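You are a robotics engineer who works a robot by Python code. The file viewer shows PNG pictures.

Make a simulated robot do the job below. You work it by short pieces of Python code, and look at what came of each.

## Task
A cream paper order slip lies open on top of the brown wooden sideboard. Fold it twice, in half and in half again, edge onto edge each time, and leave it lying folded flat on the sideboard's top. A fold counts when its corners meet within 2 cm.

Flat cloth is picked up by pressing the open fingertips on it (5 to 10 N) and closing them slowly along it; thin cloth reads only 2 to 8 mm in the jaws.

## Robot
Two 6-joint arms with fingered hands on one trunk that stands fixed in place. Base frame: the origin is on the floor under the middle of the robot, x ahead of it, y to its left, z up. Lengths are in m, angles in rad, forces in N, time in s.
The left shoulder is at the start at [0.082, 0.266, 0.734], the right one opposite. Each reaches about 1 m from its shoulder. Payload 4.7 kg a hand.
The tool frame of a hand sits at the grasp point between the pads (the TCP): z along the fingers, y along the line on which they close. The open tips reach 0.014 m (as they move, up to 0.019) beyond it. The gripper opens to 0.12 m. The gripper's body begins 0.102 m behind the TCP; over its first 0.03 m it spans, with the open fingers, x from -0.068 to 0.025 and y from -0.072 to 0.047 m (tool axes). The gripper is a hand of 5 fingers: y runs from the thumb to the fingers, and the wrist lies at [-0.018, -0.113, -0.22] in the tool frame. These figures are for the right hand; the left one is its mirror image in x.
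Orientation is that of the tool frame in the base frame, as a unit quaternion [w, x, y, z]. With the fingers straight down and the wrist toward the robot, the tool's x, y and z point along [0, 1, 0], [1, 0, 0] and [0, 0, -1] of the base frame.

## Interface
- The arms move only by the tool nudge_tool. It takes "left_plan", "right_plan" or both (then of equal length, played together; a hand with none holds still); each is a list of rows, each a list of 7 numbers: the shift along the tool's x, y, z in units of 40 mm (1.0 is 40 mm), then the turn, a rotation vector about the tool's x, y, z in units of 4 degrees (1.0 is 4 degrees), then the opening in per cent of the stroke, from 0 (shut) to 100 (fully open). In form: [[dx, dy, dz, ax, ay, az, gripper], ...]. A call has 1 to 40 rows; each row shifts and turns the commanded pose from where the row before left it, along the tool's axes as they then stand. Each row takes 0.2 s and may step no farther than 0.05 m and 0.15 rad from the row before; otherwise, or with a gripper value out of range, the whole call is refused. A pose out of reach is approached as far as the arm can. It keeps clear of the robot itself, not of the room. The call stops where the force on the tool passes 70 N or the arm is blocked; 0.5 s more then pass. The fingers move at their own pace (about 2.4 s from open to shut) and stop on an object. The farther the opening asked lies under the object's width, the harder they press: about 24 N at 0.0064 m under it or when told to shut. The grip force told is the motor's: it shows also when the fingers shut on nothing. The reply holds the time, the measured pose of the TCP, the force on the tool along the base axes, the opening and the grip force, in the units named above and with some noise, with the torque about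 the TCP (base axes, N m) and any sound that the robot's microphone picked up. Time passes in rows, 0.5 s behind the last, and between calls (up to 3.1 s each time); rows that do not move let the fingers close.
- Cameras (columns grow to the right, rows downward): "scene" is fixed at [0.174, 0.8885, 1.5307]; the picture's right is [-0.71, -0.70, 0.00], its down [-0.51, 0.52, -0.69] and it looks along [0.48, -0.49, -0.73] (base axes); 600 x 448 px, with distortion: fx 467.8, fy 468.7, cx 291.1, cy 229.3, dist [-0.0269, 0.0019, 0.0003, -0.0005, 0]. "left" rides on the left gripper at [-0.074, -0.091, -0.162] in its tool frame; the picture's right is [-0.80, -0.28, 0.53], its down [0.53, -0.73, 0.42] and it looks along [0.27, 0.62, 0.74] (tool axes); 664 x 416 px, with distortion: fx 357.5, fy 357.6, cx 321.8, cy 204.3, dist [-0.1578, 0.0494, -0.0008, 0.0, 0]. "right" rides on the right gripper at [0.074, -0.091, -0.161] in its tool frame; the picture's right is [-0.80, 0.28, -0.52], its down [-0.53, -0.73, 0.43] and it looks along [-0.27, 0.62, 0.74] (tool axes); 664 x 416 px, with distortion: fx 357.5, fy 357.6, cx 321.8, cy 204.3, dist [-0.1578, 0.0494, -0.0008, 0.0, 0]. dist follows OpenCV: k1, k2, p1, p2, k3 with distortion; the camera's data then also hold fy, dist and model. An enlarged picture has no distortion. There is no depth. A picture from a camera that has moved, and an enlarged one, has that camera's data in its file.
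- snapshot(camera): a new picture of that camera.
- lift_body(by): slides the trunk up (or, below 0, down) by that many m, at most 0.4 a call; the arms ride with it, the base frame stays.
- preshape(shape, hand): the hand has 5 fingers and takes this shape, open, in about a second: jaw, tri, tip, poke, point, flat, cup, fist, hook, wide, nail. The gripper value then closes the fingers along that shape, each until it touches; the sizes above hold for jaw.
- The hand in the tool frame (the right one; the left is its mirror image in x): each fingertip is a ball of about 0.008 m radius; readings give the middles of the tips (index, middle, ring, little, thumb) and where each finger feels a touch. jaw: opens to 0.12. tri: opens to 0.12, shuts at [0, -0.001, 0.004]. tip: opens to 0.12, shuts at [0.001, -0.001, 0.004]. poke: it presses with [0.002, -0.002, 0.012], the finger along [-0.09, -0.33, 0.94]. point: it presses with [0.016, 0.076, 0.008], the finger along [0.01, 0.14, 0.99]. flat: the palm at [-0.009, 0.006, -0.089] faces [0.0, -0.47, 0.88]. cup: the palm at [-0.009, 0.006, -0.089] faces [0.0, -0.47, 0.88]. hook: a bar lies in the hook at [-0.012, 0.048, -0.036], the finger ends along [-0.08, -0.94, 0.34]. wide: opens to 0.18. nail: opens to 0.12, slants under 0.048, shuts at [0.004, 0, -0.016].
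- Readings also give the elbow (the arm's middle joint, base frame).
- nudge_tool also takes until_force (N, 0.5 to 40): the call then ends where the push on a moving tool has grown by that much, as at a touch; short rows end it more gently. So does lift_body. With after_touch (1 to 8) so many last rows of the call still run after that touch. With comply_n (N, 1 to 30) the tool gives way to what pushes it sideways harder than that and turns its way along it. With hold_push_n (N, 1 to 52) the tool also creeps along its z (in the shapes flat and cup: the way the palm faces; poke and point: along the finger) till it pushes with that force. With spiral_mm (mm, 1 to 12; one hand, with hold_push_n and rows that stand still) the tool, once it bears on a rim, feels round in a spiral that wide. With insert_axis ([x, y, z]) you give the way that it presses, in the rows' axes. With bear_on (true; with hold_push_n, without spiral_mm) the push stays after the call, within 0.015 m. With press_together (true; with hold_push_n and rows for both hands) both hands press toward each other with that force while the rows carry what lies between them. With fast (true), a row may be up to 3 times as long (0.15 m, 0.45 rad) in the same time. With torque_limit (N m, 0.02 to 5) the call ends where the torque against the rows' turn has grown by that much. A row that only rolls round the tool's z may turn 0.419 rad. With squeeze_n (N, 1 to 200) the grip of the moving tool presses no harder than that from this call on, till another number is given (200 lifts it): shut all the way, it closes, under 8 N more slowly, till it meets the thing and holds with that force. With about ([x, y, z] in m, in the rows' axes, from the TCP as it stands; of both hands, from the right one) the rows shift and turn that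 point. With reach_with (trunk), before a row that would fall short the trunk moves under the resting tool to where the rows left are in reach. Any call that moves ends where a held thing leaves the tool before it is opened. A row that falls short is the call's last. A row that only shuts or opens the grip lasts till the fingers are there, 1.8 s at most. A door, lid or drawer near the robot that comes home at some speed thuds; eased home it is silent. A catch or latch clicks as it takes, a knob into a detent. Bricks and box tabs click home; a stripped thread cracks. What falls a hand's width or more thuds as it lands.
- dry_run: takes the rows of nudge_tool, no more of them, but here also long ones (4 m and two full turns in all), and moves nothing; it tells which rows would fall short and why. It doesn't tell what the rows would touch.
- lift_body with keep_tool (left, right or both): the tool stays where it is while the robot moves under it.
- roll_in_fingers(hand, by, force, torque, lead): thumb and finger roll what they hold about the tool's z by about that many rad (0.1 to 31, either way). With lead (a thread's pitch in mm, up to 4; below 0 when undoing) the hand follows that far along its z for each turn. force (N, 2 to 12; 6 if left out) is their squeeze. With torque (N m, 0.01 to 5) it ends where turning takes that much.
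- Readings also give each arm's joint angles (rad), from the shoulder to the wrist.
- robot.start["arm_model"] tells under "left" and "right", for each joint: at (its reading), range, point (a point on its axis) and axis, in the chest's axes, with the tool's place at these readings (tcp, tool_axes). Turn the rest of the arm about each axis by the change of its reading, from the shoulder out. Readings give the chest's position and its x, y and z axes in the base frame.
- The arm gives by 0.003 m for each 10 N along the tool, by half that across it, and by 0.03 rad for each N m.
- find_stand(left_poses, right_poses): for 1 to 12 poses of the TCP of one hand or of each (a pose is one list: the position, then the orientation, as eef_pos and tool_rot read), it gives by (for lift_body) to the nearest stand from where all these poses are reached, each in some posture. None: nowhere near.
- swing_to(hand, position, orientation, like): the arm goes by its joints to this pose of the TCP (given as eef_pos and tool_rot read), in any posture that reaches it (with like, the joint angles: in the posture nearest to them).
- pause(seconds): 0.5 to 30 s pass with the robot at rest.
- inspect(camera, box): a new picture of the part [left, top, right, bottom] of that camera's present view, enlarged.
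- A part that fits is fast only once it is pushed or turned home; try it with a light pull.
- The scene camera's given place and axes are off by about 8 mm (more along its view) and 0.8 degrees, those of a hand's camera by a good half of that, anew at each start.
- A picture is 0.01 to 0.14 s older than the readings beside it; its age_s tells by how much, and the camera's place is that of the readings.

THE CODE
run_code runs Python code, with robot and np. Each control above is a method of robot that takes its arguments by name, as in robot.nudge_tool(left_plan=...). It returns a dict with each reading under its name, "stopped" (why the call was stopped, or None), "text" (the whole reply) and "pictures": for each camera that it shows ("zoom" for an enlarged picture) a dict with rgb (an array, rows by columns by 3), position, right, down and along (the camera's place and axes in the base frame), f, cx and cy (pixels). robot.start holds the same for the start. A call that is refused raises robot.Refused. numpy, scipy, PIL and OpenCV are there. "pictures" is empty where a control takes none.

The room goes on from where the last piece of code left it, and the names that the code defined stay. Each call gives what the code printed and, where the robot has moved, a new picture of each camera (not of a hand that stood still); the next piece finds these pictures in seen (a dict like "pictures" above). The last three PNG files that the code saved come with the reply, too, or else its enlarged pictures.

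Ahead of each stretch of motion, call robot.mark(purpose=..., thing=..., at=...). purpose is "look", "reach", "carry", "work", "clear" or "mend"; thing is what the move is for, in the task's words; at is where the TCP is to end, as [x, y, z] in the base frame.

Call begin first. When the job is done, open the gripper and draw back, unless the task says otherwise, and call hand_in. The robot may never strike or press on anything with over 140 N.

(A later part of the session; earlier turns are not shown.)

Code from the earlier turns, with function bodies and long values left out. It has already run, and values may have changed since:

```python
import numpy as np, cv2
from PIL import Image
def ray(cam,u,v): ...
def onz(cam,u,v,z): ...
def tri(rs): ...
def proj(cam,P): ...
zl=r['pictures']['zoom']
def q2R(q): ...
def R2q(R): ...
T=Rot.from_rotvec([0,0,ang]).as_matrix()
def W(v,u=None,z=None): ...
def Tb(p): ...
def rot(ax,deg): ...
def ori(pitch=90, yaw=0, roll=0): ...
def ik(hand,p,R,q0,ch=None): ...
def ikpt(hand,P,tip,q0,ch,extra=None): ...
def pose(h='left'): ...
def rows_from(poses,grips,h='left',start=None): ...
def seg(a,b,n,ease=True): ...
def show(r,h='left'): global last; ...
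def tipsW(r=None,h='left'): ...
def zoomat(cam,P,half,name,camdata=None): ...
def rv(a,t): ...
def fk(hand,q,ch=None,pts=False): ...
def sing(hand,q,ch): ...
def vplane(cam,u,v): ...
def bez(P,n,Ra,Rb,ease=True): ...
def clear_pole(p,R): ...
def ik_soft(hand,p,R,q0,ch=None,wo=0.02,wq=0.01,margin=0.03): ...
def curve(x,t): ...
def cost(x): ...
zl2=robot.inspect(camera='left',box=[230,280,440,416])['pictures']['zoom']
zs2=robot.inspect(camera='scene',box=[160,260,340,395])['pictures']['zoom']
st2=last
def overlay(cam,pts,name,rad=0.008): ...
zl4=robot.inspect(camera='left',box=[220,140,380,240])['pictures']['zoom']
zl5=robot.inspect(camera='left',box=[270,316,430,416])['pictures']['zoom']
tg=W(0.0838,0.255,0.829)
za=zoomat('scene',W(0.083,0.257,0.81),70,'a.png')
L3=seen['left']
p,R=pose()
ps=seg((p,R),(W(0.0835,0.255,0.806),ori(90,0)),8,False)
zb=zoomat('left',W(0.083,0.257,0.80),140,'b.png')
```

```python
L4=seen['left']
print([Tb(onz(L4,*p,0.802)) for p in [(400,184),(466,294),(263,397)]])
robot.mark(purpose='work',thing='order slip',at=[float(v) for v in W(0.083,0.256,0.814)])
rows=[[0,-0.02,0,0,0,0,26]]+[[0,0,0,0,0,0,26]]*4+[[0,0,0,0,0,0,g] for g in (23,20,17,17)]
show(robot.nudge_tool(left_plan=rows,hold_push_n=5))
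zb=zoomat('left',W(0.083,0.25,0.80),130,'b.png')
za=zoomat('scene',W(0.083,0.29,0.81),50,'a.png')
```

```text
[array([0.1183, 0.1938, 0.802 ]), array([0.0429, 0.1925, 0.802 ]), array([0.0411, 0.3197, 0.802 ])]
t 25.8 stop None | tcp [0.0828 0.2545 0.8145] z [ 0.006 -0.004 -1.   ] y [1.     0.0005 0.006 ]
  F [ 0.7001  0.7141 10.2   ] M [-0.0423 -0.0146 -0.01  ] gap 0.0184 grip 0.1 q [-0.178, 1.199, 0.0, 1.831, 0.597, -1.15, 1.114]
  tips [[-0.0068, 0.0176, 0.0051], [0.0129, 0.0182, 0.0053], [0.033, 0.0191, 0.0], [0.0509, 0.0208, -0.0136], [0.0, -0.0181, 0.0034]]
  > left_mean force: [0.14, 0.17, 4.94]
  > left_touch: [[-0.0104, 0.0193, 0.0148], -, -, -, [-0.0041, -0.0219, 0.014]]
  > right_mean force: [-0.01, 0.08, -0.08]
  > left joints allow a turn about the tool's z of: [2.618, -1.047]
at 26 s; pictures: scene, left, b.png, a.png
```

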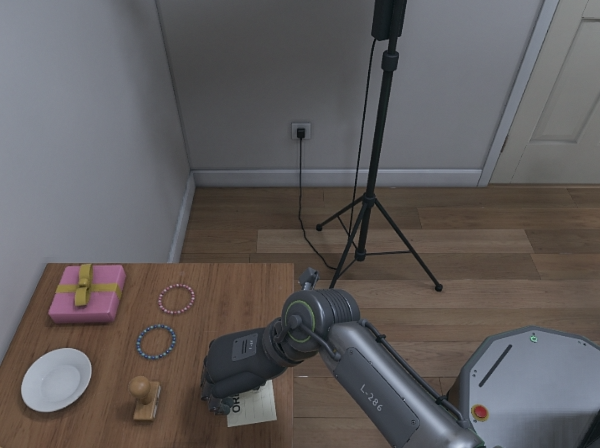

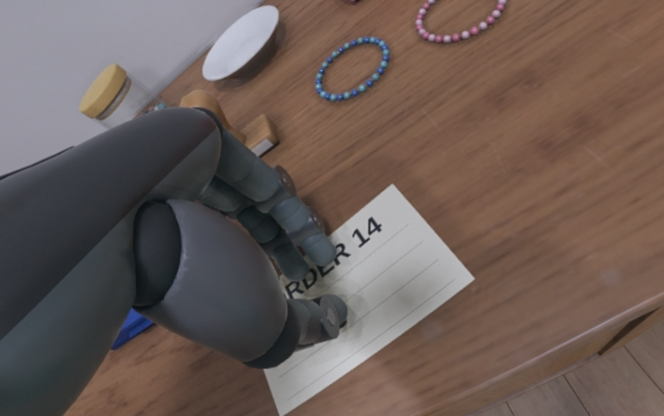

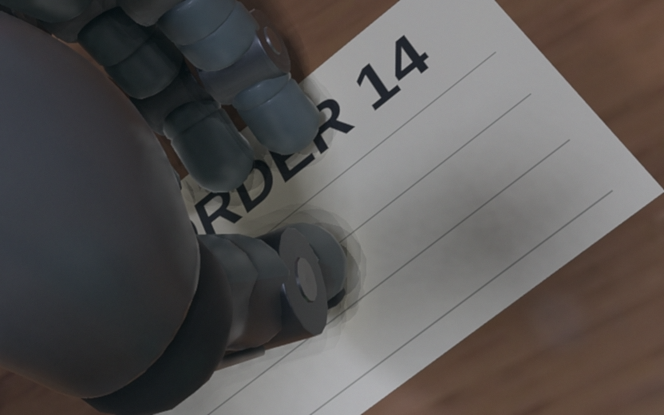

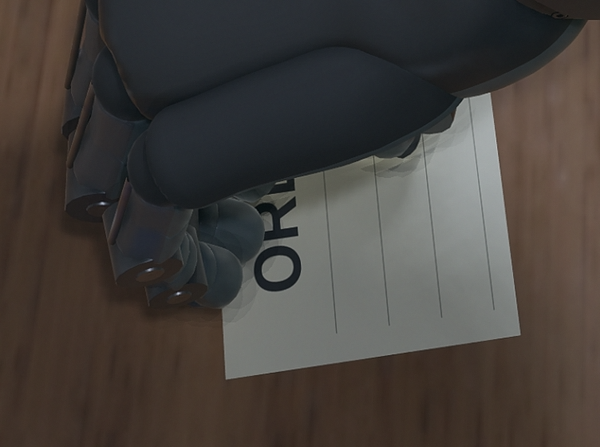

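```python
L5=seen['left']
c=[Tb(onz(L5,*p,0.8005)) for p in [(392.5,184),(474,280),(281,415)]];print(c,np.degrees(np.arctan2(*(c[2]-c[1])[[0,1]])),np.linalg.norm(c[0]-c[1]),np.linalg.norm(c[2]-c[1]))
print([Tb(onz(za,*p,0.8005)) for p in [(226,379),(520,335)]])
print('edge',[Tb(onz(L5,*p,0.8)) for p in [(664,288),(470,400)]])
for i in range(2):
    r=robot.pause(seconds=0.5);print(r['left_touch'],r['left_mean force'],r['left_eef_pos'],r['left_fingertips'])
last=r
zb=robot.inspect(camera='left',box=[270,210,400,345])['pictures']['zoom'];Image.fromarray(zb['rgb']).save('a.png')
zc=robot.inspect(camera='left',box=[470,280,664,416])['pictures']['zoom'];Image.fromarray(zc['rgb']).save('b.png')
```

```text
[array([0.1234, 0.1956, 0.8005]), array([0.0478, 0.1839, 0.8005]), array([0.0289, 0.3094, 0.8005])] -8.594233983347024 0.0764862325863016 0.12692430301276375
[array([0.1008, 0.3265, 0.8005]), array([0.0255, 0.3148, 0.8005])]
edge [array([0.0069, 0.1212, 0.8   ]), array([0.0011, 0.2112, 0.8   ])]
[[-0.0117, 0.0187, 0.0147], None, None, None, [-0.005, -0.0234, 0.0141]] [-0.31, 0.91, 10.16] [0.4728, 0.7, 0.8145] [[-0.0068, 0.0176, 0.0051], [0.0128, 0.0202, 0.005], [0.033, 0.0191, 0.0], [0.0509, 0.0208, -0.0136], [0.0003, -0.019, 0.003]]
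[None, None, None, None, [-0.0039, -0.0222, 0.014]] [0.85, 1.29, 10.38] [0.4731, 0.6999, 0.8144] [[-0.0069, 0.0214, 0.0045], [0.0132, 0.0188, 0.0054], [0.033, 0.0191, 0.0], [0.0509, 0.0208, -0.0136], [0.0002, -0.02, 0.003]]
at 27 s; pictures: scene, left, a.png, b.png
```

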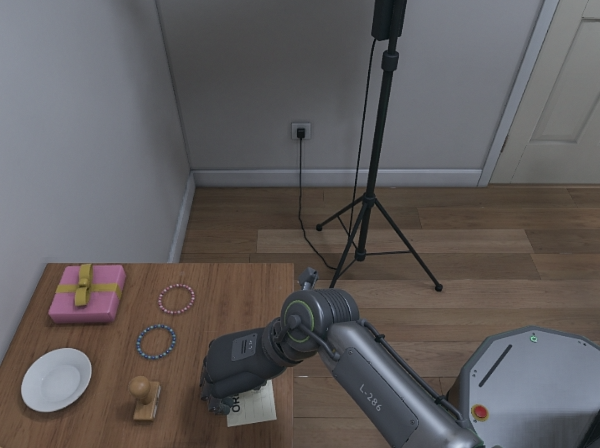

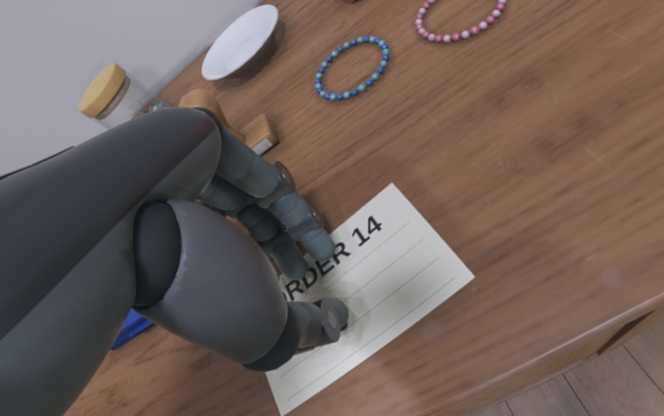

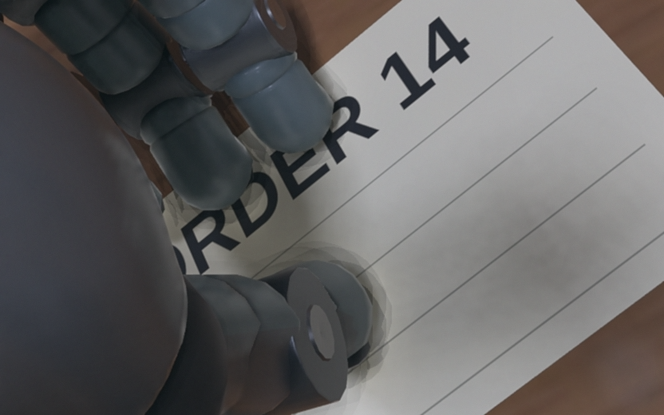

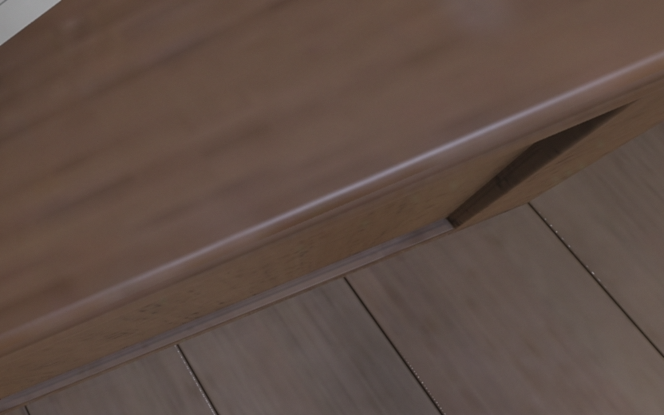

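```python
p,R=pose()
tg=W(0.027,0.2545,p[2]+0.0007)
robot.mark(purpose='carry',thing='order slip',at=[float(v) for v in tg])
ps=seg((p,R),(tg,ori(90,-8.6)),10)
show(robot.nudge_tool(left_plan=rows_from(ps,[17]*10),hold_push_n=4))
zb=zoomat('left',W(0.02,0.24,0.80),150,'b.png')
za=zoomat('scene',W(0.02,0.29,0.80),50,'a.png')
```

```text
t 29.4 stop None | tcp [0.0265 0.2541 0.8164] z [-0.0013  0.0038 -1.    ] y [ 0.9896 -0.144  -0.0018]
  F [ 0.7855 -0.7701  3.8   ] M [-0.015   0.0847 -0.02  ] gap 0.0195 grip 0.1 q [-0.332, 1.276, 0.0, 1.986, 0.597, -1.056, 1.145]
  tips [[-0.0064, 0.0183, 0.0049], [0.0131, 0.018, 0.0051], [0.033, 0.0191, 0.0], [0.0509, 0.0208, -0.0136], [0.0001, -0.0192, 0.004]]
  > left_touch: [-, -, -, -, [-0.0037, -0.0229, 0.0149]]
  > left joints allow a turn about the tool's z of: [2.618, -1.047]
at 30 s; pictures: scene, left, b.png, a.png
```

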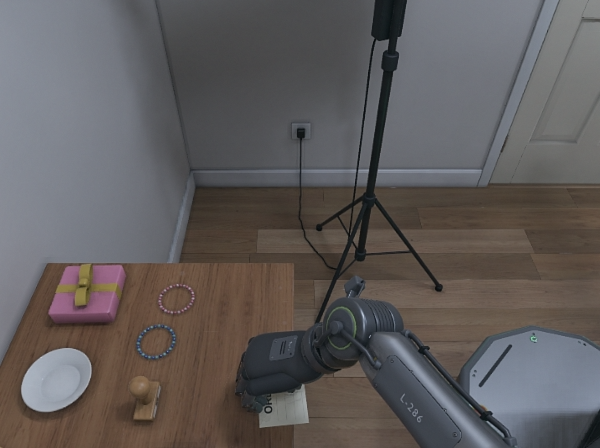

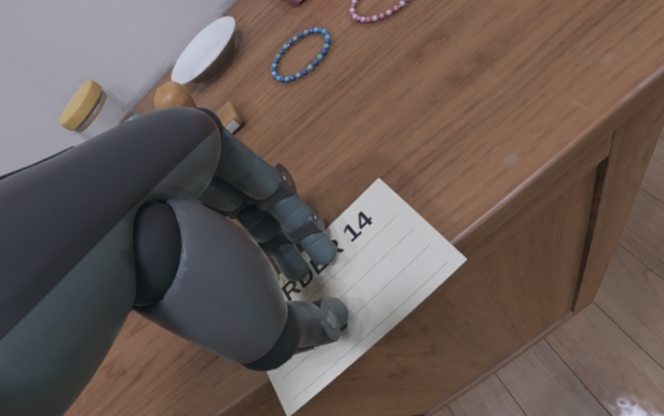

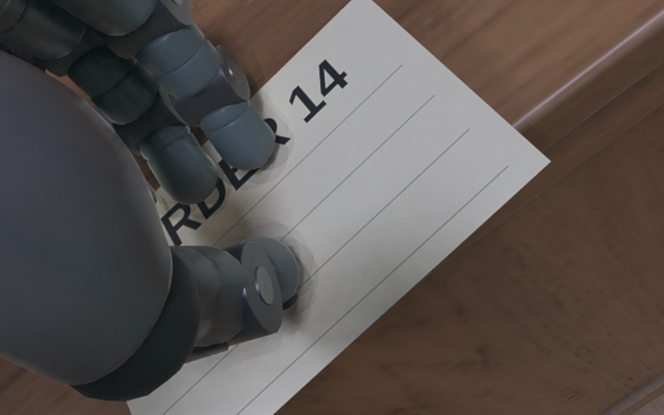

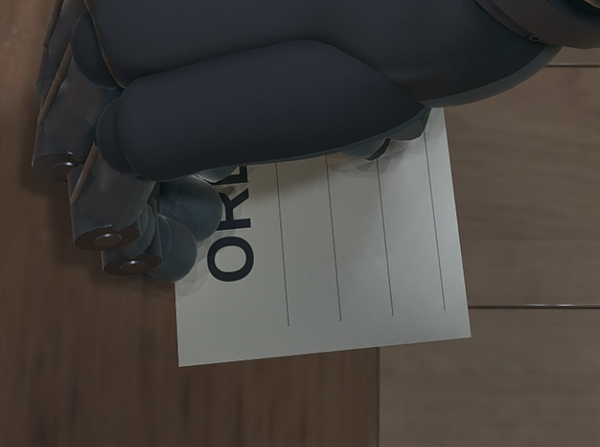

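```python
L6=seen['left'];ZT=0.8005
c=[Tb(onz(zb,*p,ZT)) for p in [(550,161),]]+[Tb(onz(L6,*p,ZT)) for p in [(380,178),(467,259),(288.5,415.5)]];print(c)
yaw=np.degrees(np.arctan2(-(c[3]-c[2])[0],(c[3]-c[2])[1]));cen=(c[1]+c[3])/2;print('yaw',yaw,'centre',cen)
print('scene',[Tb(onz(za,*p,ZT)) for p in [(179,366),(471,337),(380,400)]])
print('edge',[Tb(onz(zb,*p,0.799)) for p in [(520,124),(660,10),(532,135)]])
def Ftool(g): return np.array([0.003,0.008+0.0605*g/100,0.005])
def Ttool(g): return np.array([0.0,-0.010-0.0595*g/100,0.0035])
def byF(v,u,z,pit,yw,g):
    R=ori(pit,yw);return (W(v,u,z)-R@Ftool(g),R)
from scipy.interpolate import PchipInterpolator
def keypath(keys,ns):
    t=np.r_[0,np.cumsum(ns)];return PchipInterpolator(t,np.array(keys,float))(np.arange(1,t[-1]+1))
def curF():
    p,R=pose();Rt=T.T@R;g=last['left_finger_gap']/0.12*100
    yw=np.degrees(np.arctan2(-Rt[0,0],Rt[1,0]));h=rot([0,0,1],-yw)@Rt[:,2]
    return list(Tb(p+R@Ftool(g)))+[np.degrees(np.arctan2(-h[2],h[0])),yw,g]
k0=curF();k0[5]=17;print(k0)
cv,cu=cen[0]+0.0005,cen[1]-0.001
K=keypath([k0,[k0[0]-0.003,k0[1],0.819,90,-6,21],[cv,cu,0.820,86,yaw,37],[cv,cu,0.816,65,yaw,37]],[2,4,5])
ps=[byF(*k) for k in K]
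for k,(p,R) in zip(K,ps): print(k,Tb(p+R@Ttool(k[5])))
rows=rows_from(ps,K[:,5]);dr=robot.dry_run(left_plan=rows)['text'];print(dr[:80])
assert dr.startswith('every')
robot.mark(purpose='reach',thing='order slip',at=[float(v) for v in ps[-1][0]])
show(robot.nudge_tool(left_plan=rows))
zb=zoomat('left',W(0.02,0.24,0.80),150,'b.png')
za=zoomat('scene',W(0.01,0.27,0.80),50,'a.png')
```

```text
[array([-0.0086,  0.1887,  0.8005]), array([0.0662, 0.1965, 0.8005]), array([-0.0086,  0.1886,  0.8005]), array([-0.0218,  0.3151,  0.8005])]
yaw 5.934871474950407 centre [0.0222 0.2558 0.8005]
scene [array([0.0514, 0.327 , 0.8005]), array([-0.0245,  0.3191,  0.8005]), array([-0.0007,  0.3353,  0.8005])]
edge [array([0.0037, 0.1881, 0.799 ]), array([0.0054, 0.1461, 0.799 ]), array([-0.0004,  0.1877,  0.799 ])]
[np.float64(0.04454770756010062), np.float64(0.2545457462604642), np.float64(0.8113784526720067), np.float64(90.10373035706225), np.float64(-8.28016919674001), 17]
[ 0.0435  0.2545  0.8163 90.0743 -7.4016 18.6905] [0.003  0.2568 0.8179]
[ 0.0415  0.2545  0.819  90.     -6.     21.    ] [-0.0017  0.2561  0.8205]
[ 0.0374  0.2546  0.8194 89.6207 -3.2511 24.9464] [-0.0106  0.2543  0.8206]
[ 0.031   0.2547  0.8198 88.7449  0.7533 30.2857] [-0.0233  0.251   0.8201]
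[ 0.0252  0.2548  0.8199 87.4966  4.3647 34.9821] [-0.0344  0.2472  0.8188]
[ 0.0227  0.2548  0.82   86.      5.9349 37.    ] [-0.039   0.2454  0.8171]
[ 0.0227  0.2548  0.8198 83.7616  5.9349 37.    ] [-0.0389  0.2454  0.8145]
[ 0.0227  0.2548  0.8193 80.3402  5.9349 37.    ] [-0.0384  0.2455  0.8103]
[ 0.0227  0.2548  0.8184 75.9379  5.9349 37.    ] [-0.0376  0.2455  0.8047]
[ 0.0227  0.2548  0.8173 70.7571  5.9349 37.    ] [-0.0361  0.2457  0.7982]
[ 0.0227  0.2548  0.816  65.      5.9349 37.    ] [-0.0339  0.2459  0.791 ]
every row is in reach
left fingertips at the last pose, as now bent (base frame)
t 32.4 stop None | tcp [-0.0062  0.2499  0.8059] z [ 0.4224  0.0454 -0.9053] y [0.9005 0.0929 0.4249]
  F [ 0.0672  0.3542 -0.4   ] M [-0.007  -0.0071 -0.02  ] gap 0.0428 grip 0.0 q [-0.384, 0.85, 0.0, 2.194, -0.246, -1.293, 1.349]
  tips [[-0.0069, 0.0302, 0.0049], [0.012, 0.031, 0.0048], [0.0329, 0.0308, -0.0002], [0.0501, 0.0338, -0.0141], [-0.0006, -0.0328, 0.0039]]
  > left joints allow a turn about the tool's z of: [1.222, -0.873]
at 32 s; pictures: scene, left, b.png, a.png
```

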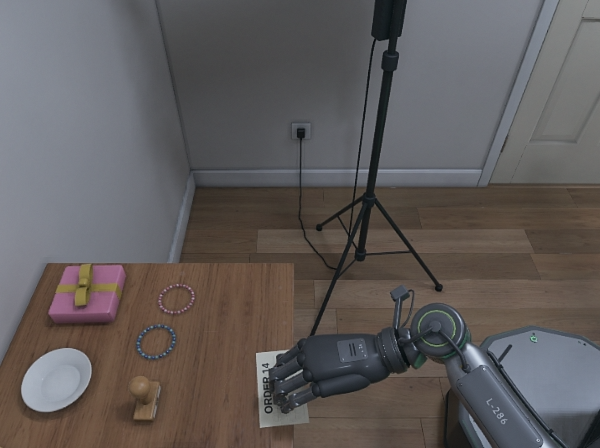

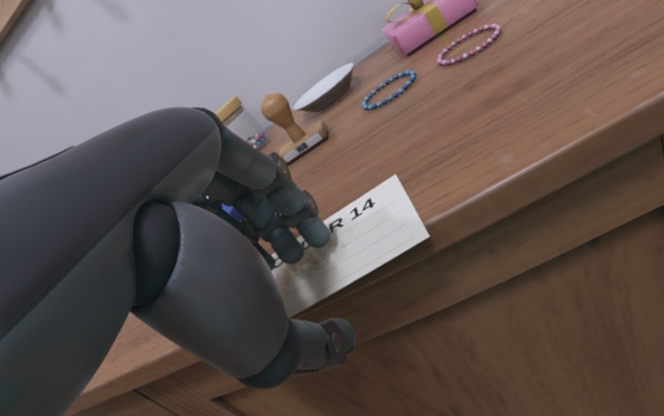

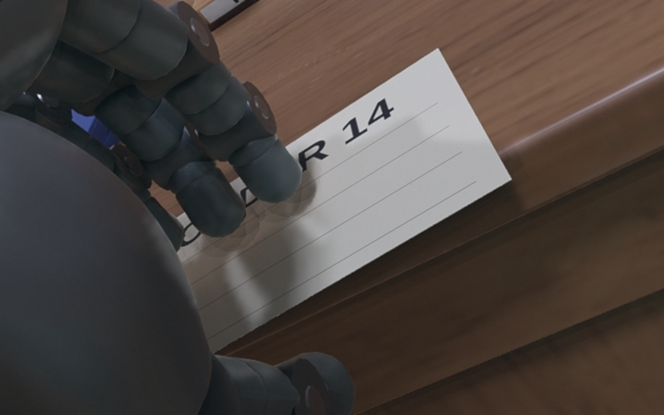

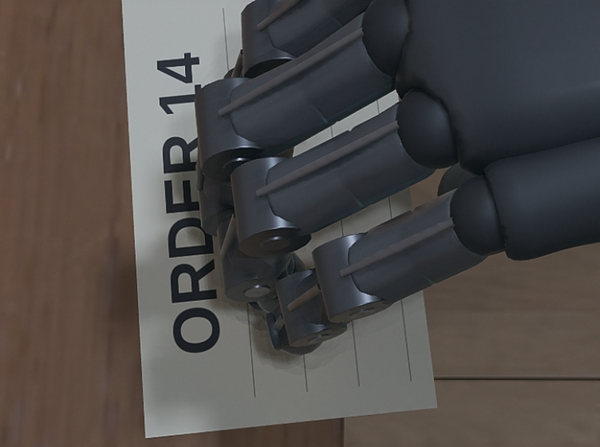

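```python
k0=curF();k0[5]=37;print(k0)
K=keypath([k0,[cv,cu,0.806,65,yaw,37]],[5]);ps=[byF(*k) for k in K]
show(robot.nudge_tool(left_plan=rows_from(ps,K[:,5]),until_force=2.5))
k0=curF();k0[5]=37;print(k0)
assert last['stopped']
K=keypath([k0,[0.0125,cu-0.001,k0[2],52,yaw,21]],[6]);ps=[byF(*k) for k in K]
for k,(p,R) in zip(K,ps): print(k,Tb(p+R@Ttool(k[5])))
robot.mark(purpose='work',thing='order slip',at=[float(v) for v in ps[-1][0]])
show(robot.nudge_tool(left_plan=rows_from(ps,K[:,5]),hold_push_n=3))
print(curF())
zb=zoomat('left',W(0.01,0.24,0.80),130,'b.png')
za=zoomat('scene',W(0.01,0.27,0.80),50,'a.png')
```

```text
[np.float64(0.02221455816372221), np.float64(0.25587093720151716), np.float64(0.8139453910228258), np.float64(64.85816815412635), np.float64(5.933559009207287), 37]
t 33.9 stop stopped in row 5 (left hand): the force on the tool changed by as much as was asked; the commanded pose now lies on the row's line, as far along as the tool got | tcp [-0.0071  0.2488  0.8001] z [ 0.4241  0.0467 -0.9044] y [0.8995 0.0945 0.4267]
  F [0.1414 0.0014 0.9   ] M [ 0.0143 -0.014   0.02  ] gap 0.044 grip 0.1 q [-0.382, 0.833, 0.0, 2.185, -0.257, -1.285, 1.342]
  tips [[-0.0069, 0.0302, 0.0049], [0.012, 0.031, 0.0048], [0.0329, 0.0308, -0.0002], [0.0501, 0.0338, -0.0141], [-0.0006, -0.0328, 0.0039]]
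  > left joints allow a turn about the tool's z of: [1.222, -1.047]
  > stopped in row 5 (left hand): the force on the tool changed by as much as was asked; the commanded pose now lies on the row's line, as far along as the tool got
[np.float64(0.02189384198209909), np.float64(0.25484104512281053), np.float64(0.8084616625758339), np.float64(64.74433673025399), np.float64(6.047380314713357), 37]
[ 0.0203  0.2547  0.8085 62.6203  6.0286 34.3333] [-0.0323  0.2461  0.7826]
[ 0.0188  0.2545  0.8085 60.4962  6.0099 31.6667] [-0.0301  0.2463  0.7822]
[ 0.0172  0.2543  0.8085 58.3722  5.9911 29.    ] [-0.028   0.2466  0.7821]
[ 0.0156  0.2542  0.8085 56.2481  5.9724 26.3333] [-0.0259  0.2468  0.7822]
[ 0.0141  0.254   0.8085 54.1241  5.9536 23.6667] [-0.0239  0.247   0.7825]
[ 0.0125  0.2538  0.8085 52.      5.9349 21.    ] [-0.022   0.2472  0.783 ]
t 35.7 stop None | tcp [-0.0071  0.2491  0.7992] z [ 0.6095  0.0563 -0.7908] y [0.7864 0.0836 0.6121]
  F [0.9801 0.9997 0.1   ] M [ 0.0354 -0.0067  0.    ] gap 0.0284 grip 5.6 q [-0.415, 0.67, 0.0, 2.135, -0.614, -1.129, 1.389]
  tips [[-0.0073, 0.0211, 0.004], [0.0128, 0.0222, 0.0054], [0.0324, 0.0201, 0.0005], [0.0513, 0.0225, -0.0137], [0.0002, -0.0188, 0.0024]]
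  > left joints allow a turn about the tool's z of: [3.491, -1.222]
[np.float64(0.013162900195707745), np.float64(0.25425726015443706), np.float64(0.8088863405717006), np.float64(52.25996441294916), np.float64(5.7715798668814395), 23.666666666666668]
at 36 s; pictures: scene, left, b.png, a.png
```

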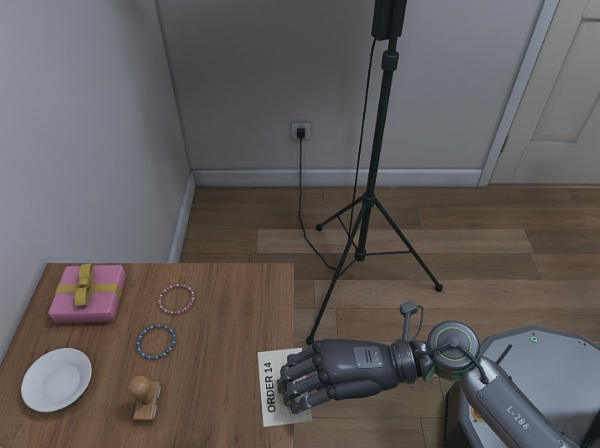

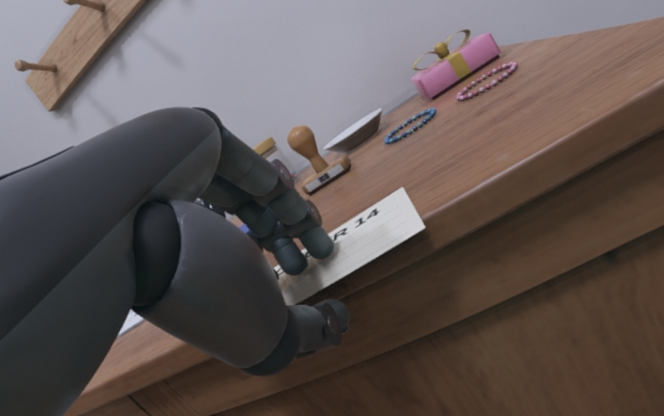

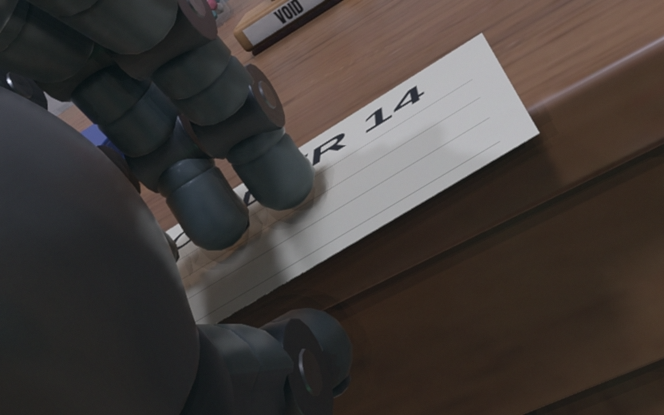

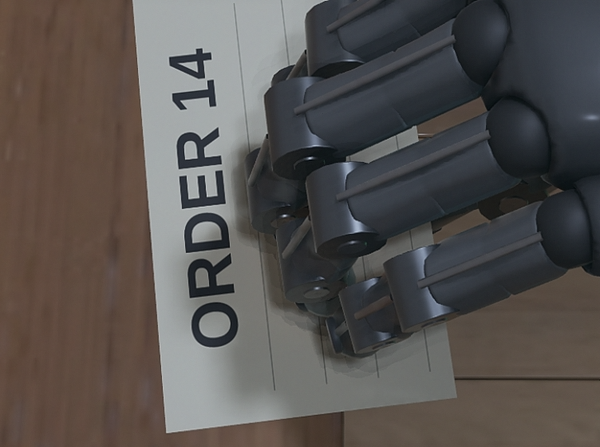

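```python
def rect_from(a,b,side,wid):
    e=(b-a)/np.linalg.norm(b-a);n=np.array([-e[1],e[0],0])*side;return (a+b)/2+n*wid/2,np.degrees(np.arctan2(e[1],e[0]))
SC=np.array([0.002,-0.004,0])
a,b=[Tb(onz(za,*p,ZT))+SC for p in [(457,398),(166,432)]];print(a,b,rect_from(a,b,-1,0.127))
print([Tb(onz(zb,*p,ZT)) for p in [(483,33),(539,132),(230,315)]])
print([Tb(t) for t in tipsW()])
overlay(zb,tipsW(),'b.png')
```

```text
[-0.0282  0.3124  0.8005] [0.0476 0.3216 0.8005] (array([0.0173, 0.2539, 0.8005]), np.float64(6.908972617553912))
[array([0.0644, 0.1963, 0.8005]), array([-0.0104,  0.1862,  0.8005]), array([-0.0205,  0.2612,  0.8005])]
[array([0.0126, 0.2439, 0.809 ]), array([0.0123, 0.264 , 0.8084]), array([0.0057, 0.2831, 0.8109]), array([-0.0029,  0.3013,  0.8235]), array([-0.0205,  0.2479,  0.7858])]
at 36 s; pictures: b.png
```

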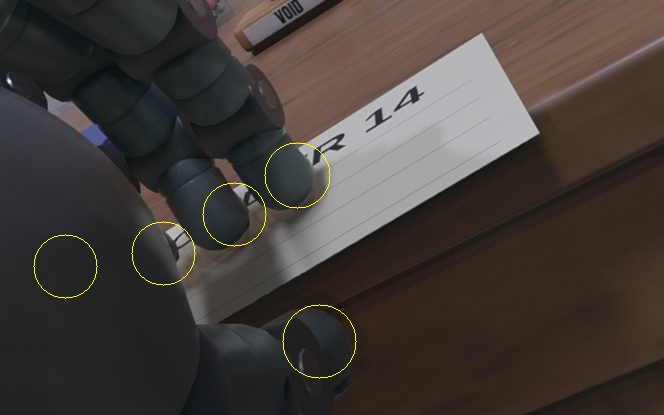

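```python
k0=curF();k0[5]=21;yaw=6.9
K=keypath([k0,[0.0160,0.2545,0.8080,55,yaw,18],[0.0162,0.2545,0.8078,66,yaw,15],[0.0162,0.2545,0.8088,82,yaw,12],[0.0165,0.2545,0.8097,96,yaw,12]],[2,3,4,4])
gs=[21,18,18,18,15,15,15,15,12,12,12,12,12];K[:,5]=gs
ps=[byF(*k) for k in K]
for k,(p,R) in zip(K,ps): print(k,Tb(p+R@Ttool(k[5])))
rows=rows_from(ps,K[:,5]);dr=robot.dry_run(left_plan=rows)['text'];print(dr[:80])
assert dr.startswith('every')
robot.mark(purpose='work',thing='order slip, first fold',at=[float(v) for v in ps[-1][0]])
show(robot.nudge_tool(left_plan=rows,hold_push_n=3))
print(curF())
zb=zoomat('left',W(0.01,0.24,0.81),130,'b.png')
za=zoomat('scene',W(0.01,0.29,0.81),50,'a.png')
```

```text
[ 0.015   0.2544  0.8083 53.2589  6.5333 21.    ] [-0.0199  0.2474  0.7837]
[ 0.016   0.2545  0.808  55.      6.9    18.    ] [-0.0167  0.2475  0.7865]
[ 0.0161  0.2545  0.8079 57.8638  6.9    18.    ] [-0.0176  0.2474  0.7881]
[ 0.0162  0.2545  0.8078 61.8814  6.9    18.    ] [-0.0188  0.2472  0.7905]
[ 0.0162  0.2545  0.8078 66.      6.9    15.    ] [-0.0167  0.2475  0.7945]
[ 0.0162  0.2545  0.8079 69.9477  6.9    15.    ] [-0.0175  0.2474  0.797 ]
[ 0.0162  0.2545  0.8082 74.0424  6.9    15.    ] [-0.0182  0.2473  0.7997]
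[ 0.0162  0.2545  0.8085 78.1159  6.9    15.    ] [-0.0187  0.2473  0.8026]
[ 0.0162  0.2545  0.8088 82.      6.9    12.    ] [-0.0155  0.2476  0.8058]
[ 0.0162  0.2545  0.809  85.6781  6.9    12.    ] [-0.0156  0.2476  0.8081]
[ 0.0163  0.2545  0.8093 89.2417  6.9    12.    ] [-0.0155  0.2476  0.8103]
[ 0.0164  0.2545  0.8095 92.6844  6.9    12.    ] [-0.0153  0.2476  0.8125]
[ 0.0165  0.2545  0.8097 96.      6.9    12.    ] [-0.015   0.2477  0.8146]
every row is in reach
left fingertips at the last pose, as now bent (base frame)
t 38.8 stop None | tcp [0.0053 0.2488 0.814 ] z [-0.1028 -0.0082 -0.9947] y [ 0.9878  0.1169 -0.103 ]
  F [ 1.9126 -0.3346  4.7   ] M [-0.0484 -0.1066  0.01  ] gap 0.0106 grip 0.8 q [-0.241, 1.218, 0.0, 2.026, 0.637, -1.356, 1.321]
  tips [[-0.0065, 0.013, 0.0039], [0.0137, 0.014, 0.0042], [0.0329, 0.0076, -0.0002], [0.0506, 0.0114, -0.0152], [-0.0005, -0.0136, 0.0032]]
  > left_touch: [[-0.0121, 0.0136, 0.014], -, -, -, -]
  > left joints allow a turn about the tool's z of: [2.793, -0.698]
[np.float64(0.017630867381245877), np.float64(0.25332339194293113), np.float64(0.8076636704047209), np.float64(95.91330457299671), np.float64(6.726500129653949), 8.833333333333334]
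at 39 s; pictures: scene, left, b.png, a.png
```

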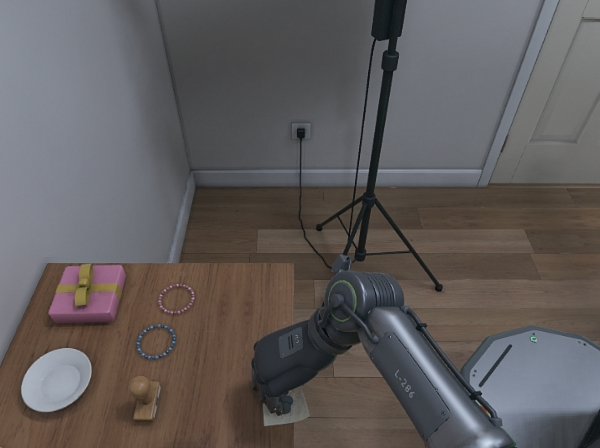

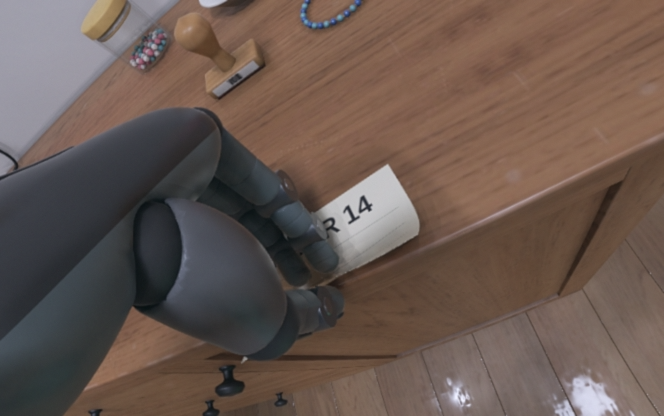

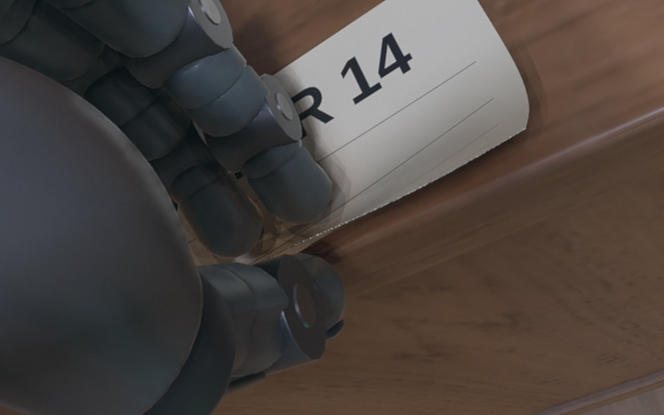

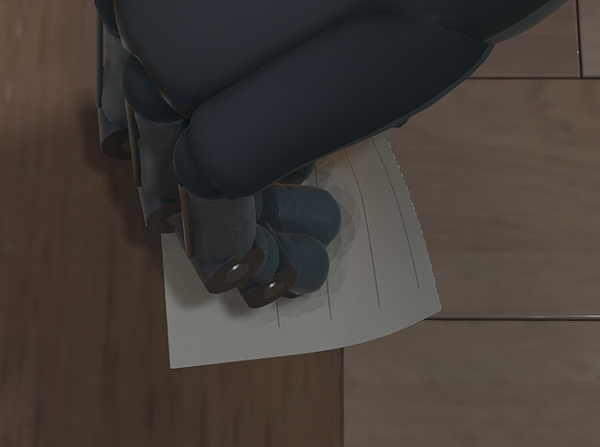

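```python
z1=robot.inspect(camera='left',box=[335,165,445,275])['pictures']['zoom'];Image.fromarray(z1['rgb']).save('a.png')
z2=robot.inspect(camera='scene',box=[255,380,325,432])['pictures']['zoom'];Image.fromarray(z2['rgb']).save('b.png')
z3=robot.inspect(camera='left',box=[210,320,320,400])['pictures']['zoom'];Image.fromarray(z3['rgb']).save('c.png')
print([Tb(onz(za,*p,ZT))+SC for p in [(170,368)]],Tb(onz(seen['left'],387,164,ZT)))
```

```text
[array([0.0466, 0.3204, 0.8005])] [0.0603 0.1949 0.8005]
at 39 s; pictures: a.png, b.png, c.png
```

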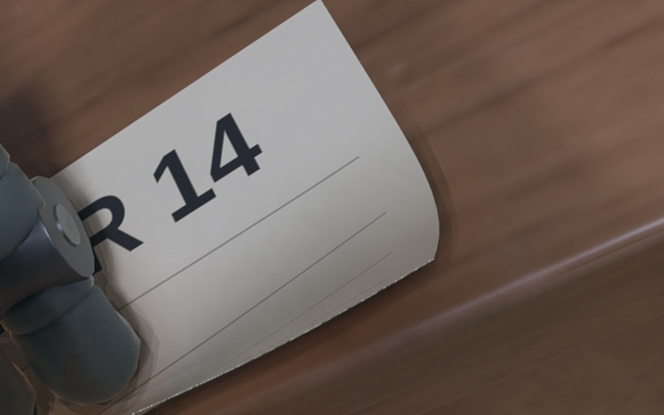

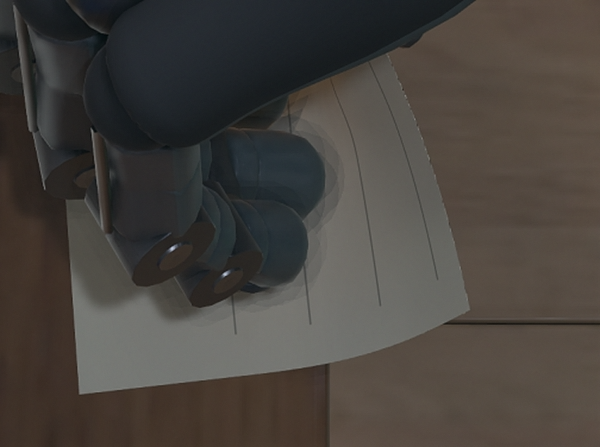

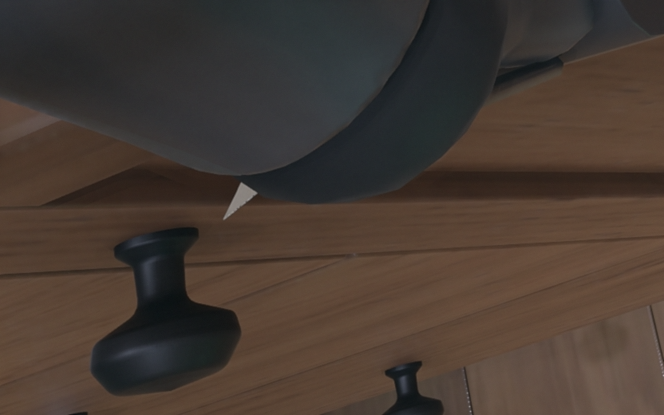

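```python
k0=curF();k0[5]=12;k0[0]=0.0165;k0[2]=0.8085
K=keypath([k0,[0.019,0.2548,0.8095,103,yaw,0],[0.036,0.257,0.8100,125,yaw,0]],[3,7])
K[:,5]=[8,4,0,0,0,0,0,0,0,0]
ps=[byF(*k) for k in K]
rows=rows_from(ps,K[:,5]);dr=robot.dry_run(left_plan=rows)['text'];print(dr[:80])
assert dr.startswith('every')
show(robot.nudge_tool(left_plan=rows,hold_push_n=3,squeeze_n=10))
print(curF())
zb=zoomat('left',W(0.04,0.24,0.81),130,'b.png')
za=zoomat('scene',W(0.04,0.29,0.81),50,'a.png')
```

```text
every row is in reach
left fingertips at the last pose, as now bent (base frame)
t 41.4 stop None | tcp [0.0306 0.255  0.8158] z [-0.5708 -0.0713 -0.818 ] y [ 0.812   0.0991 -0.5752]
  F [-3.2441 -0.8807 10.    ] M [ 0.0715 -0.0841  0.01  ] gap 0.0033 grip 10.1 q [0.042, 1.182, 0.0, 1.527, 1.157, -1.569, 0.867]
  tips [[-0.0069, 0.0073, 0.0043], [0.013, 0.0039, 0.0025], [0.0329, 0.0052, 0.0003], [0.0503, 0.0075, -0.0152], [-0.0009, -0.0078, 0.003]]
  > left_touch: [[-0.0017, 0.0079, 0.0132], [0.0138, 0.028, 0.0008], -, -, -]
  > left joints allow a turn about the tool's z of: [1.745, -0.524]
[np.float64(0.035195849897152895), np.float64(0.2585935151987174), np.float64(0.8061471460288467), np.float64(125.11549516982592), np.float64(7.011641700671308), 2.75]
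at 41 s; pictures: scene, left, b.png, a.png
```

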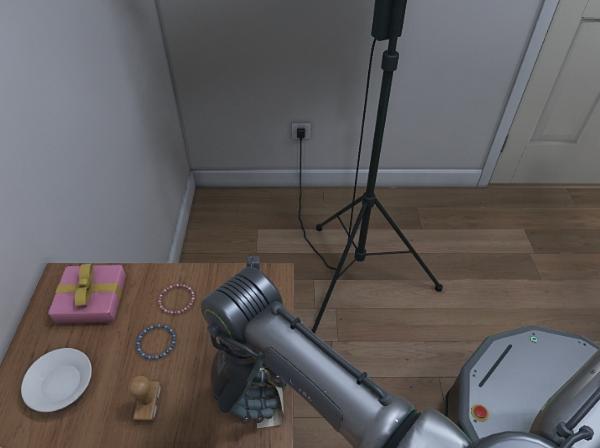

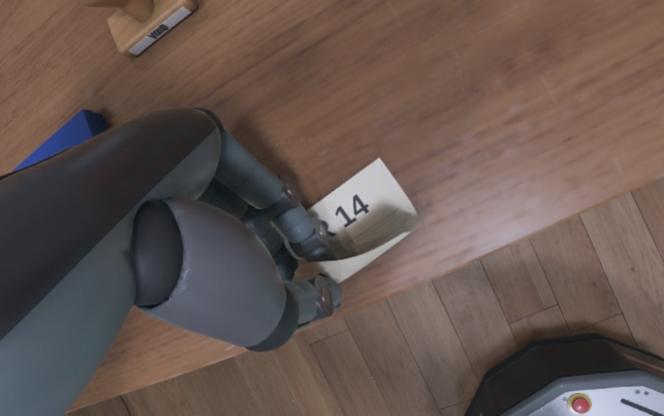

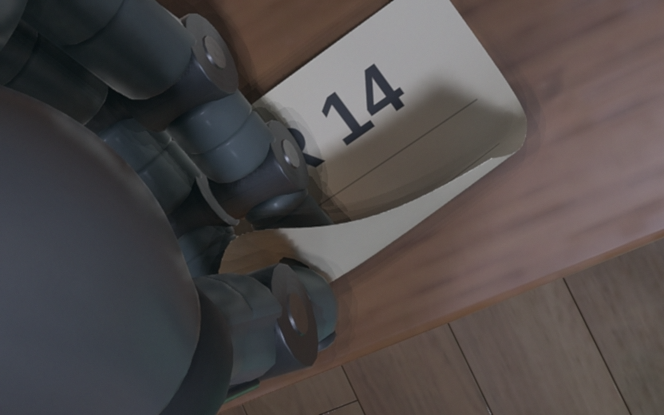

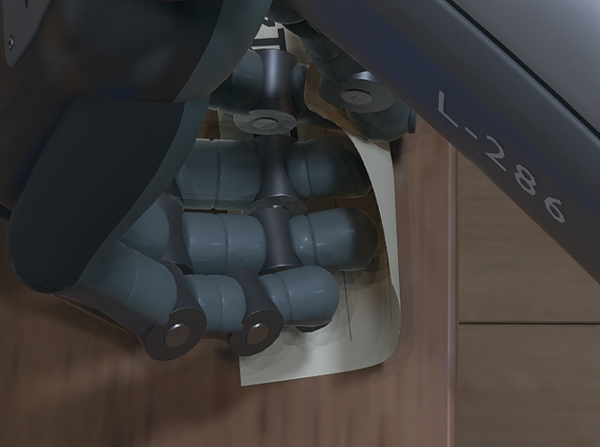

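```python
k0=curF();k0[5]=0
K=keypath([k0,[0.0355,0.2580,0.8090,104,yaw,12]],[6])
K[:,5]=[0,3,6,9,12,12]
ps=[byF(*k) for k in K]
show(robot.nudge_tool(left_plan=rows_from(ps,K[:,5]),hold_push_n=3))
print(curF())
zb=zoomat('left',W(0.04,0.24,0.81),130,'b.png')
za=zoomat('scene',W(0.04,0.29,0.81),50,'a.png')
```

```text
t 43.2 stop None | tcp [0.0232 0.253  0.8181] z [-0.2425 -0.0326 -0.9696] y [ 0.9632  0.1112 -0.2446]
  F [-0.1554  1.4127  2.8   ] M [ 0.0077 -0.0636  0.01  ] gap 0.0165 grip 9.8 q [-0.168, 1.251, 0.0, 1.878, 0.853, -1.346, 1.187]
  tips [[-0.0071, 0.0172, 0.0052], [0.0127, 0.0188, 0.0051], [0.033, 0.0154, 0.0001], [0.0497, 0.0167, -0.0145], [0.0007, -0.015, 0.003]]
  > left joints allow a turn about the tool's z of: [2.443, -0.698]
[np.float64(0.03732276493611647), np.float64(0.25766350254299575), np.float64(0.8092465875211192), np.float64(104.16024009358915), np.float64(6.64838136612866), 13.750000000000002]
at 44 s; pictures: scene, left, b.png, a.png
```

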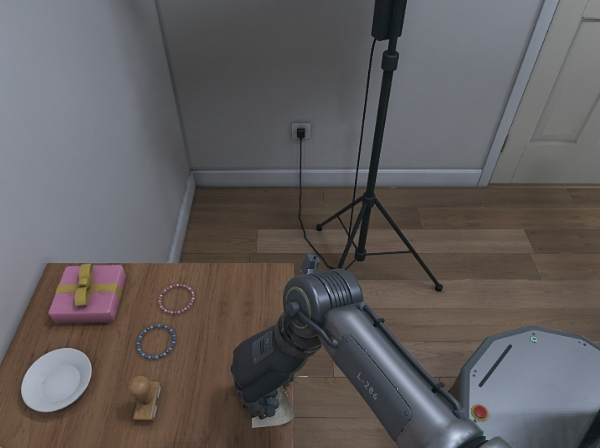

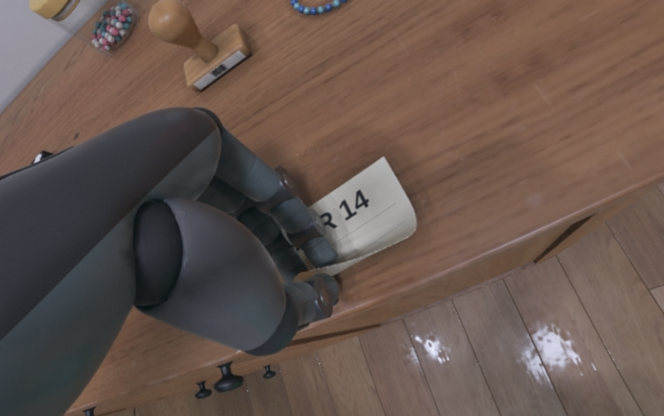

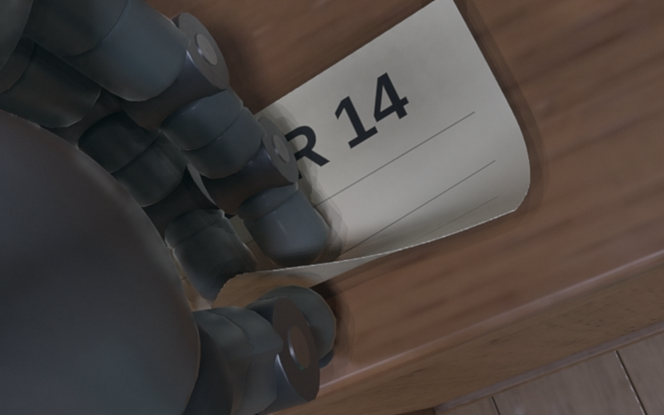

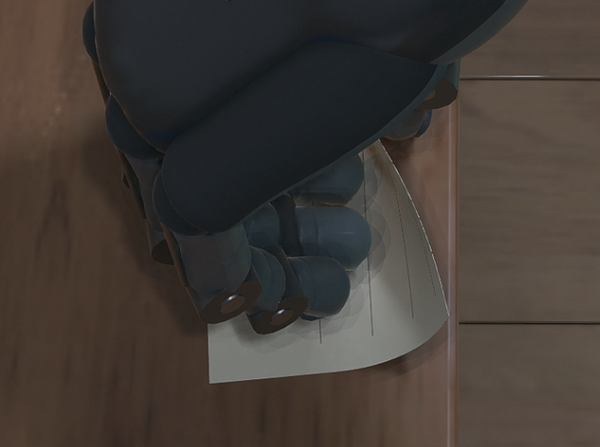

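```python
def onU(cam,u,v,U,off=np.zeros(3)):
    o,d=ray(cam,u,v);o=Tb(o)+off;d=T.T@d;return o+d*(U-o[1])/d[1]
print('far-left',Tb(onz(za,210,383,ZT))+SC,'far-right',Tb(onz(seen['left'],384,155,ZT)))
print('left end profile');[print(onU(za,*p,0.317,SC)) for p in [(300,376),(350,369),(385,360),(420,341),(448,316)]]
print('right end profile');[print(onU(zb,*p,0.192)) for p in [(480,48),(510,105),(527,150),(529,185),(515,210)]]
sp=[(448,316),(435,265),(415,210),(395,165),(380,142)]
lp=np.array([(515,210),(450,236),(380,254),(300,267),(240,275),(222,290),(214,305)],float)
lpp=np.vstack([np.linspace(lp[i],lp[i+1],20) for i in range(len(lp)-1)])
for p in sp:
    o,d=ray(za,*p);o=o+T@SC
    c=[tri([(o,d),ray(zb,*q)]) for q in lpp];i=int(np.argmin([x[1][0] for x in c]));print(p,lpp[i],Tb(c[i][0]),c[i][1][0])
print([Tb(t) for t in tipsW()])
z1=robot.inspect(camera='left',box=[270,230,380,320])['pictures']['zoom'];Image.fromarray(z1['rgb']).save('a.png')
```

```text
far-left [0.0652 0.3233 0.8005] far-right [0.0804 0.1967 0.8005]
left end profile
[0.0428 0.317  0.7889]
[0.0296 0.317  0.7938]
[0.0203 0.317  0.8001]
[0.0112 0.317  0.8128]
[0.0041 0.317  0.829 ]
right end profile
[0.0528 0.192  0.8232]
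[0.0411 0.192  0.816 ]
[0.029  0.192  0.8228]
[0.0176 0.192  0.8442]
[0.0089 0.192  0.8721]
(448, 316) [214. 305.] [0.0198 0.2938 0.7823] 0.016263611513630576
(435, 265) [214. 305.] [0.0201 0.2862 0.7947] 0.012858675551233798
(415, 210) [214. 305.] [0.0212 0.2782 0.8077] 0.008455759468454298
(395, 165) [214. 305.] [0.0226 0.2717 0.8183] 0.004419913609165099
(380, 142) [214. 305.] [0.024  0.2685 0.8234] 0.0017580467981686621
[array([0.0393, 0.2477, 0.8089]), array([0.0386, 0.2676, 0.8085]), array([0.0342, 0.2875, 0.8141]), array([0.037 , 0.3047, 0.8279]), array([0.0079, 0.252 , 0.8189])]
at 44 s; pictures: a.png
```

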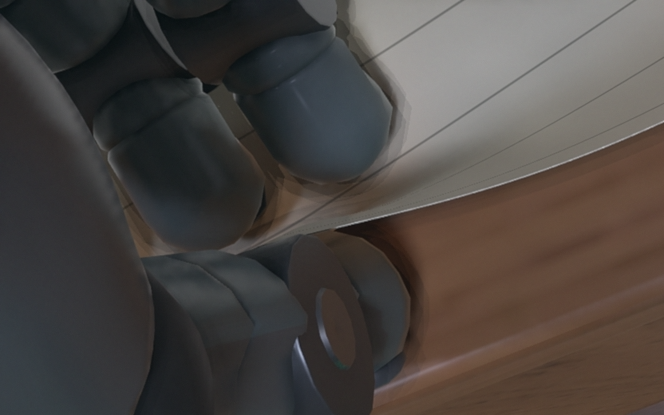

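```python
zb=zoomat('left',W(0.04,0.24,0.81),130,'b.png')
za=zoomat('scene',W(0.04,0.29,0.81),50,'a.png')
s=robot.snapshot(camera='left');print(s.keys(),s['text'][:300])
```

```text
dict_keys(['stopped', 'text', 'taken', 'pictures']) taken
at 44 s; pictures: b.png, a.png
```

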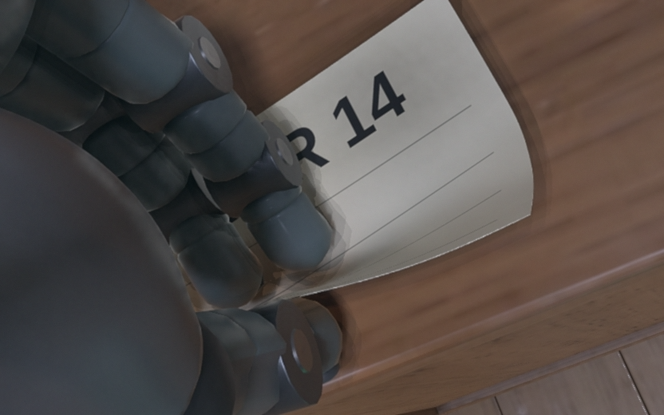

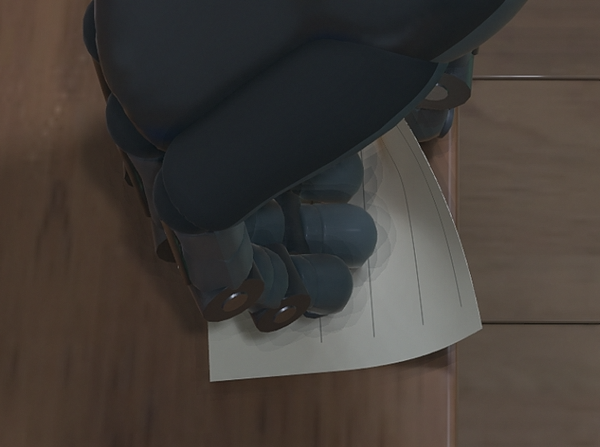

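```python
k0=curF();k0[5]=12;print(k0)
pc=np.array([0.035,0.2555]);y1=6.9-90
def Fpos(c,yw,g):  # finger place when the pinch's middle is over c
    R=rot([0,0,1],yw);v=R@np.array([0.008+0.0605*g/100+0.001,0.002,0]);return c+v[:2]
f=Fpos(pc,y1,22)
K=keypath([k0,[k0[0],k0[1],0.8095,96,yaw,30],[k0[0]+0.002,k0[1],0.825,92,0,30],[f[0],f[1],0.828,90,y1,22]],[4,2,15])
ps=[byF(*k) for k in K]
rows=rows_from(ps,K[:,5]);dr=robot.dry_run(left_plan=rows)['text'];print(dr[:200],np.linalg.norm(np.array(rows)[:,3:6],axis=1).max())
assert dr.startswith('every')
robot.mark(purpose='mend',thing='order slip, which sprang back: new hold across its length',at=[float(v) for v in ps[-1][0]])
show(robot.nudge_tool(left_plan=rows))
print(curF())
zb=zoomat('left',W(0.035,0.255,0.80),150,'b.png')
za=zoomat('scene',W(0.035,0.255,0.81),60,'a.png')
```

```text
[np.float64(0.03732276493611647), np.float64(0.25766350254299575), np.float64(0.8092465875211192), np.float64(104.16024009358915), np.float64(6.64838136612866), 12]
every row is in reach
left fingertips at the last pose, as now bent (base frame): [[0.445, 0.652, 0.827], [0.458, 0.667, 0.827], [0.468, 0.685, 0.831], [0.481, 0.696, 0.846], [0.431, 0.672, 0.828]] 1.8103433560214262
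t 49.0 stop None | tcp [0.0347 0.255  0.8314] z [-0.0013  0.0025 -1.    ] y [ 0.1264 -0.992  -0.0027]
  F [-0.8555  0.6987 -0.1   ] M [-0.0213  0.0069  0.01  ] gap 0.0275 grip 0.1 q [-0.234, 1.353, 0.0, 1.534, 1.923, -0.927, -1.023]
  tips [[-0.0071, 0.0202, 0.0043], [0.0136, 0.0216, 0.0032], [0.0327, 0.022, -0.0003], [0.0501, 0.0248, -0.0144], [0.0007, -0.0215, 0.0029]]
  > left joints allow a turn about the tool's z of: [1.222, -0.524]
[np.float64(0.040475361348940385), np.float64(0.2336884248367558), np.float64(0.8263388198289902), np.float64(90.1530796350079), np.float64(-82.73744212693211), 22.916666666666668]
at 49 s; pictures: scene, left, b.png, a.png
```

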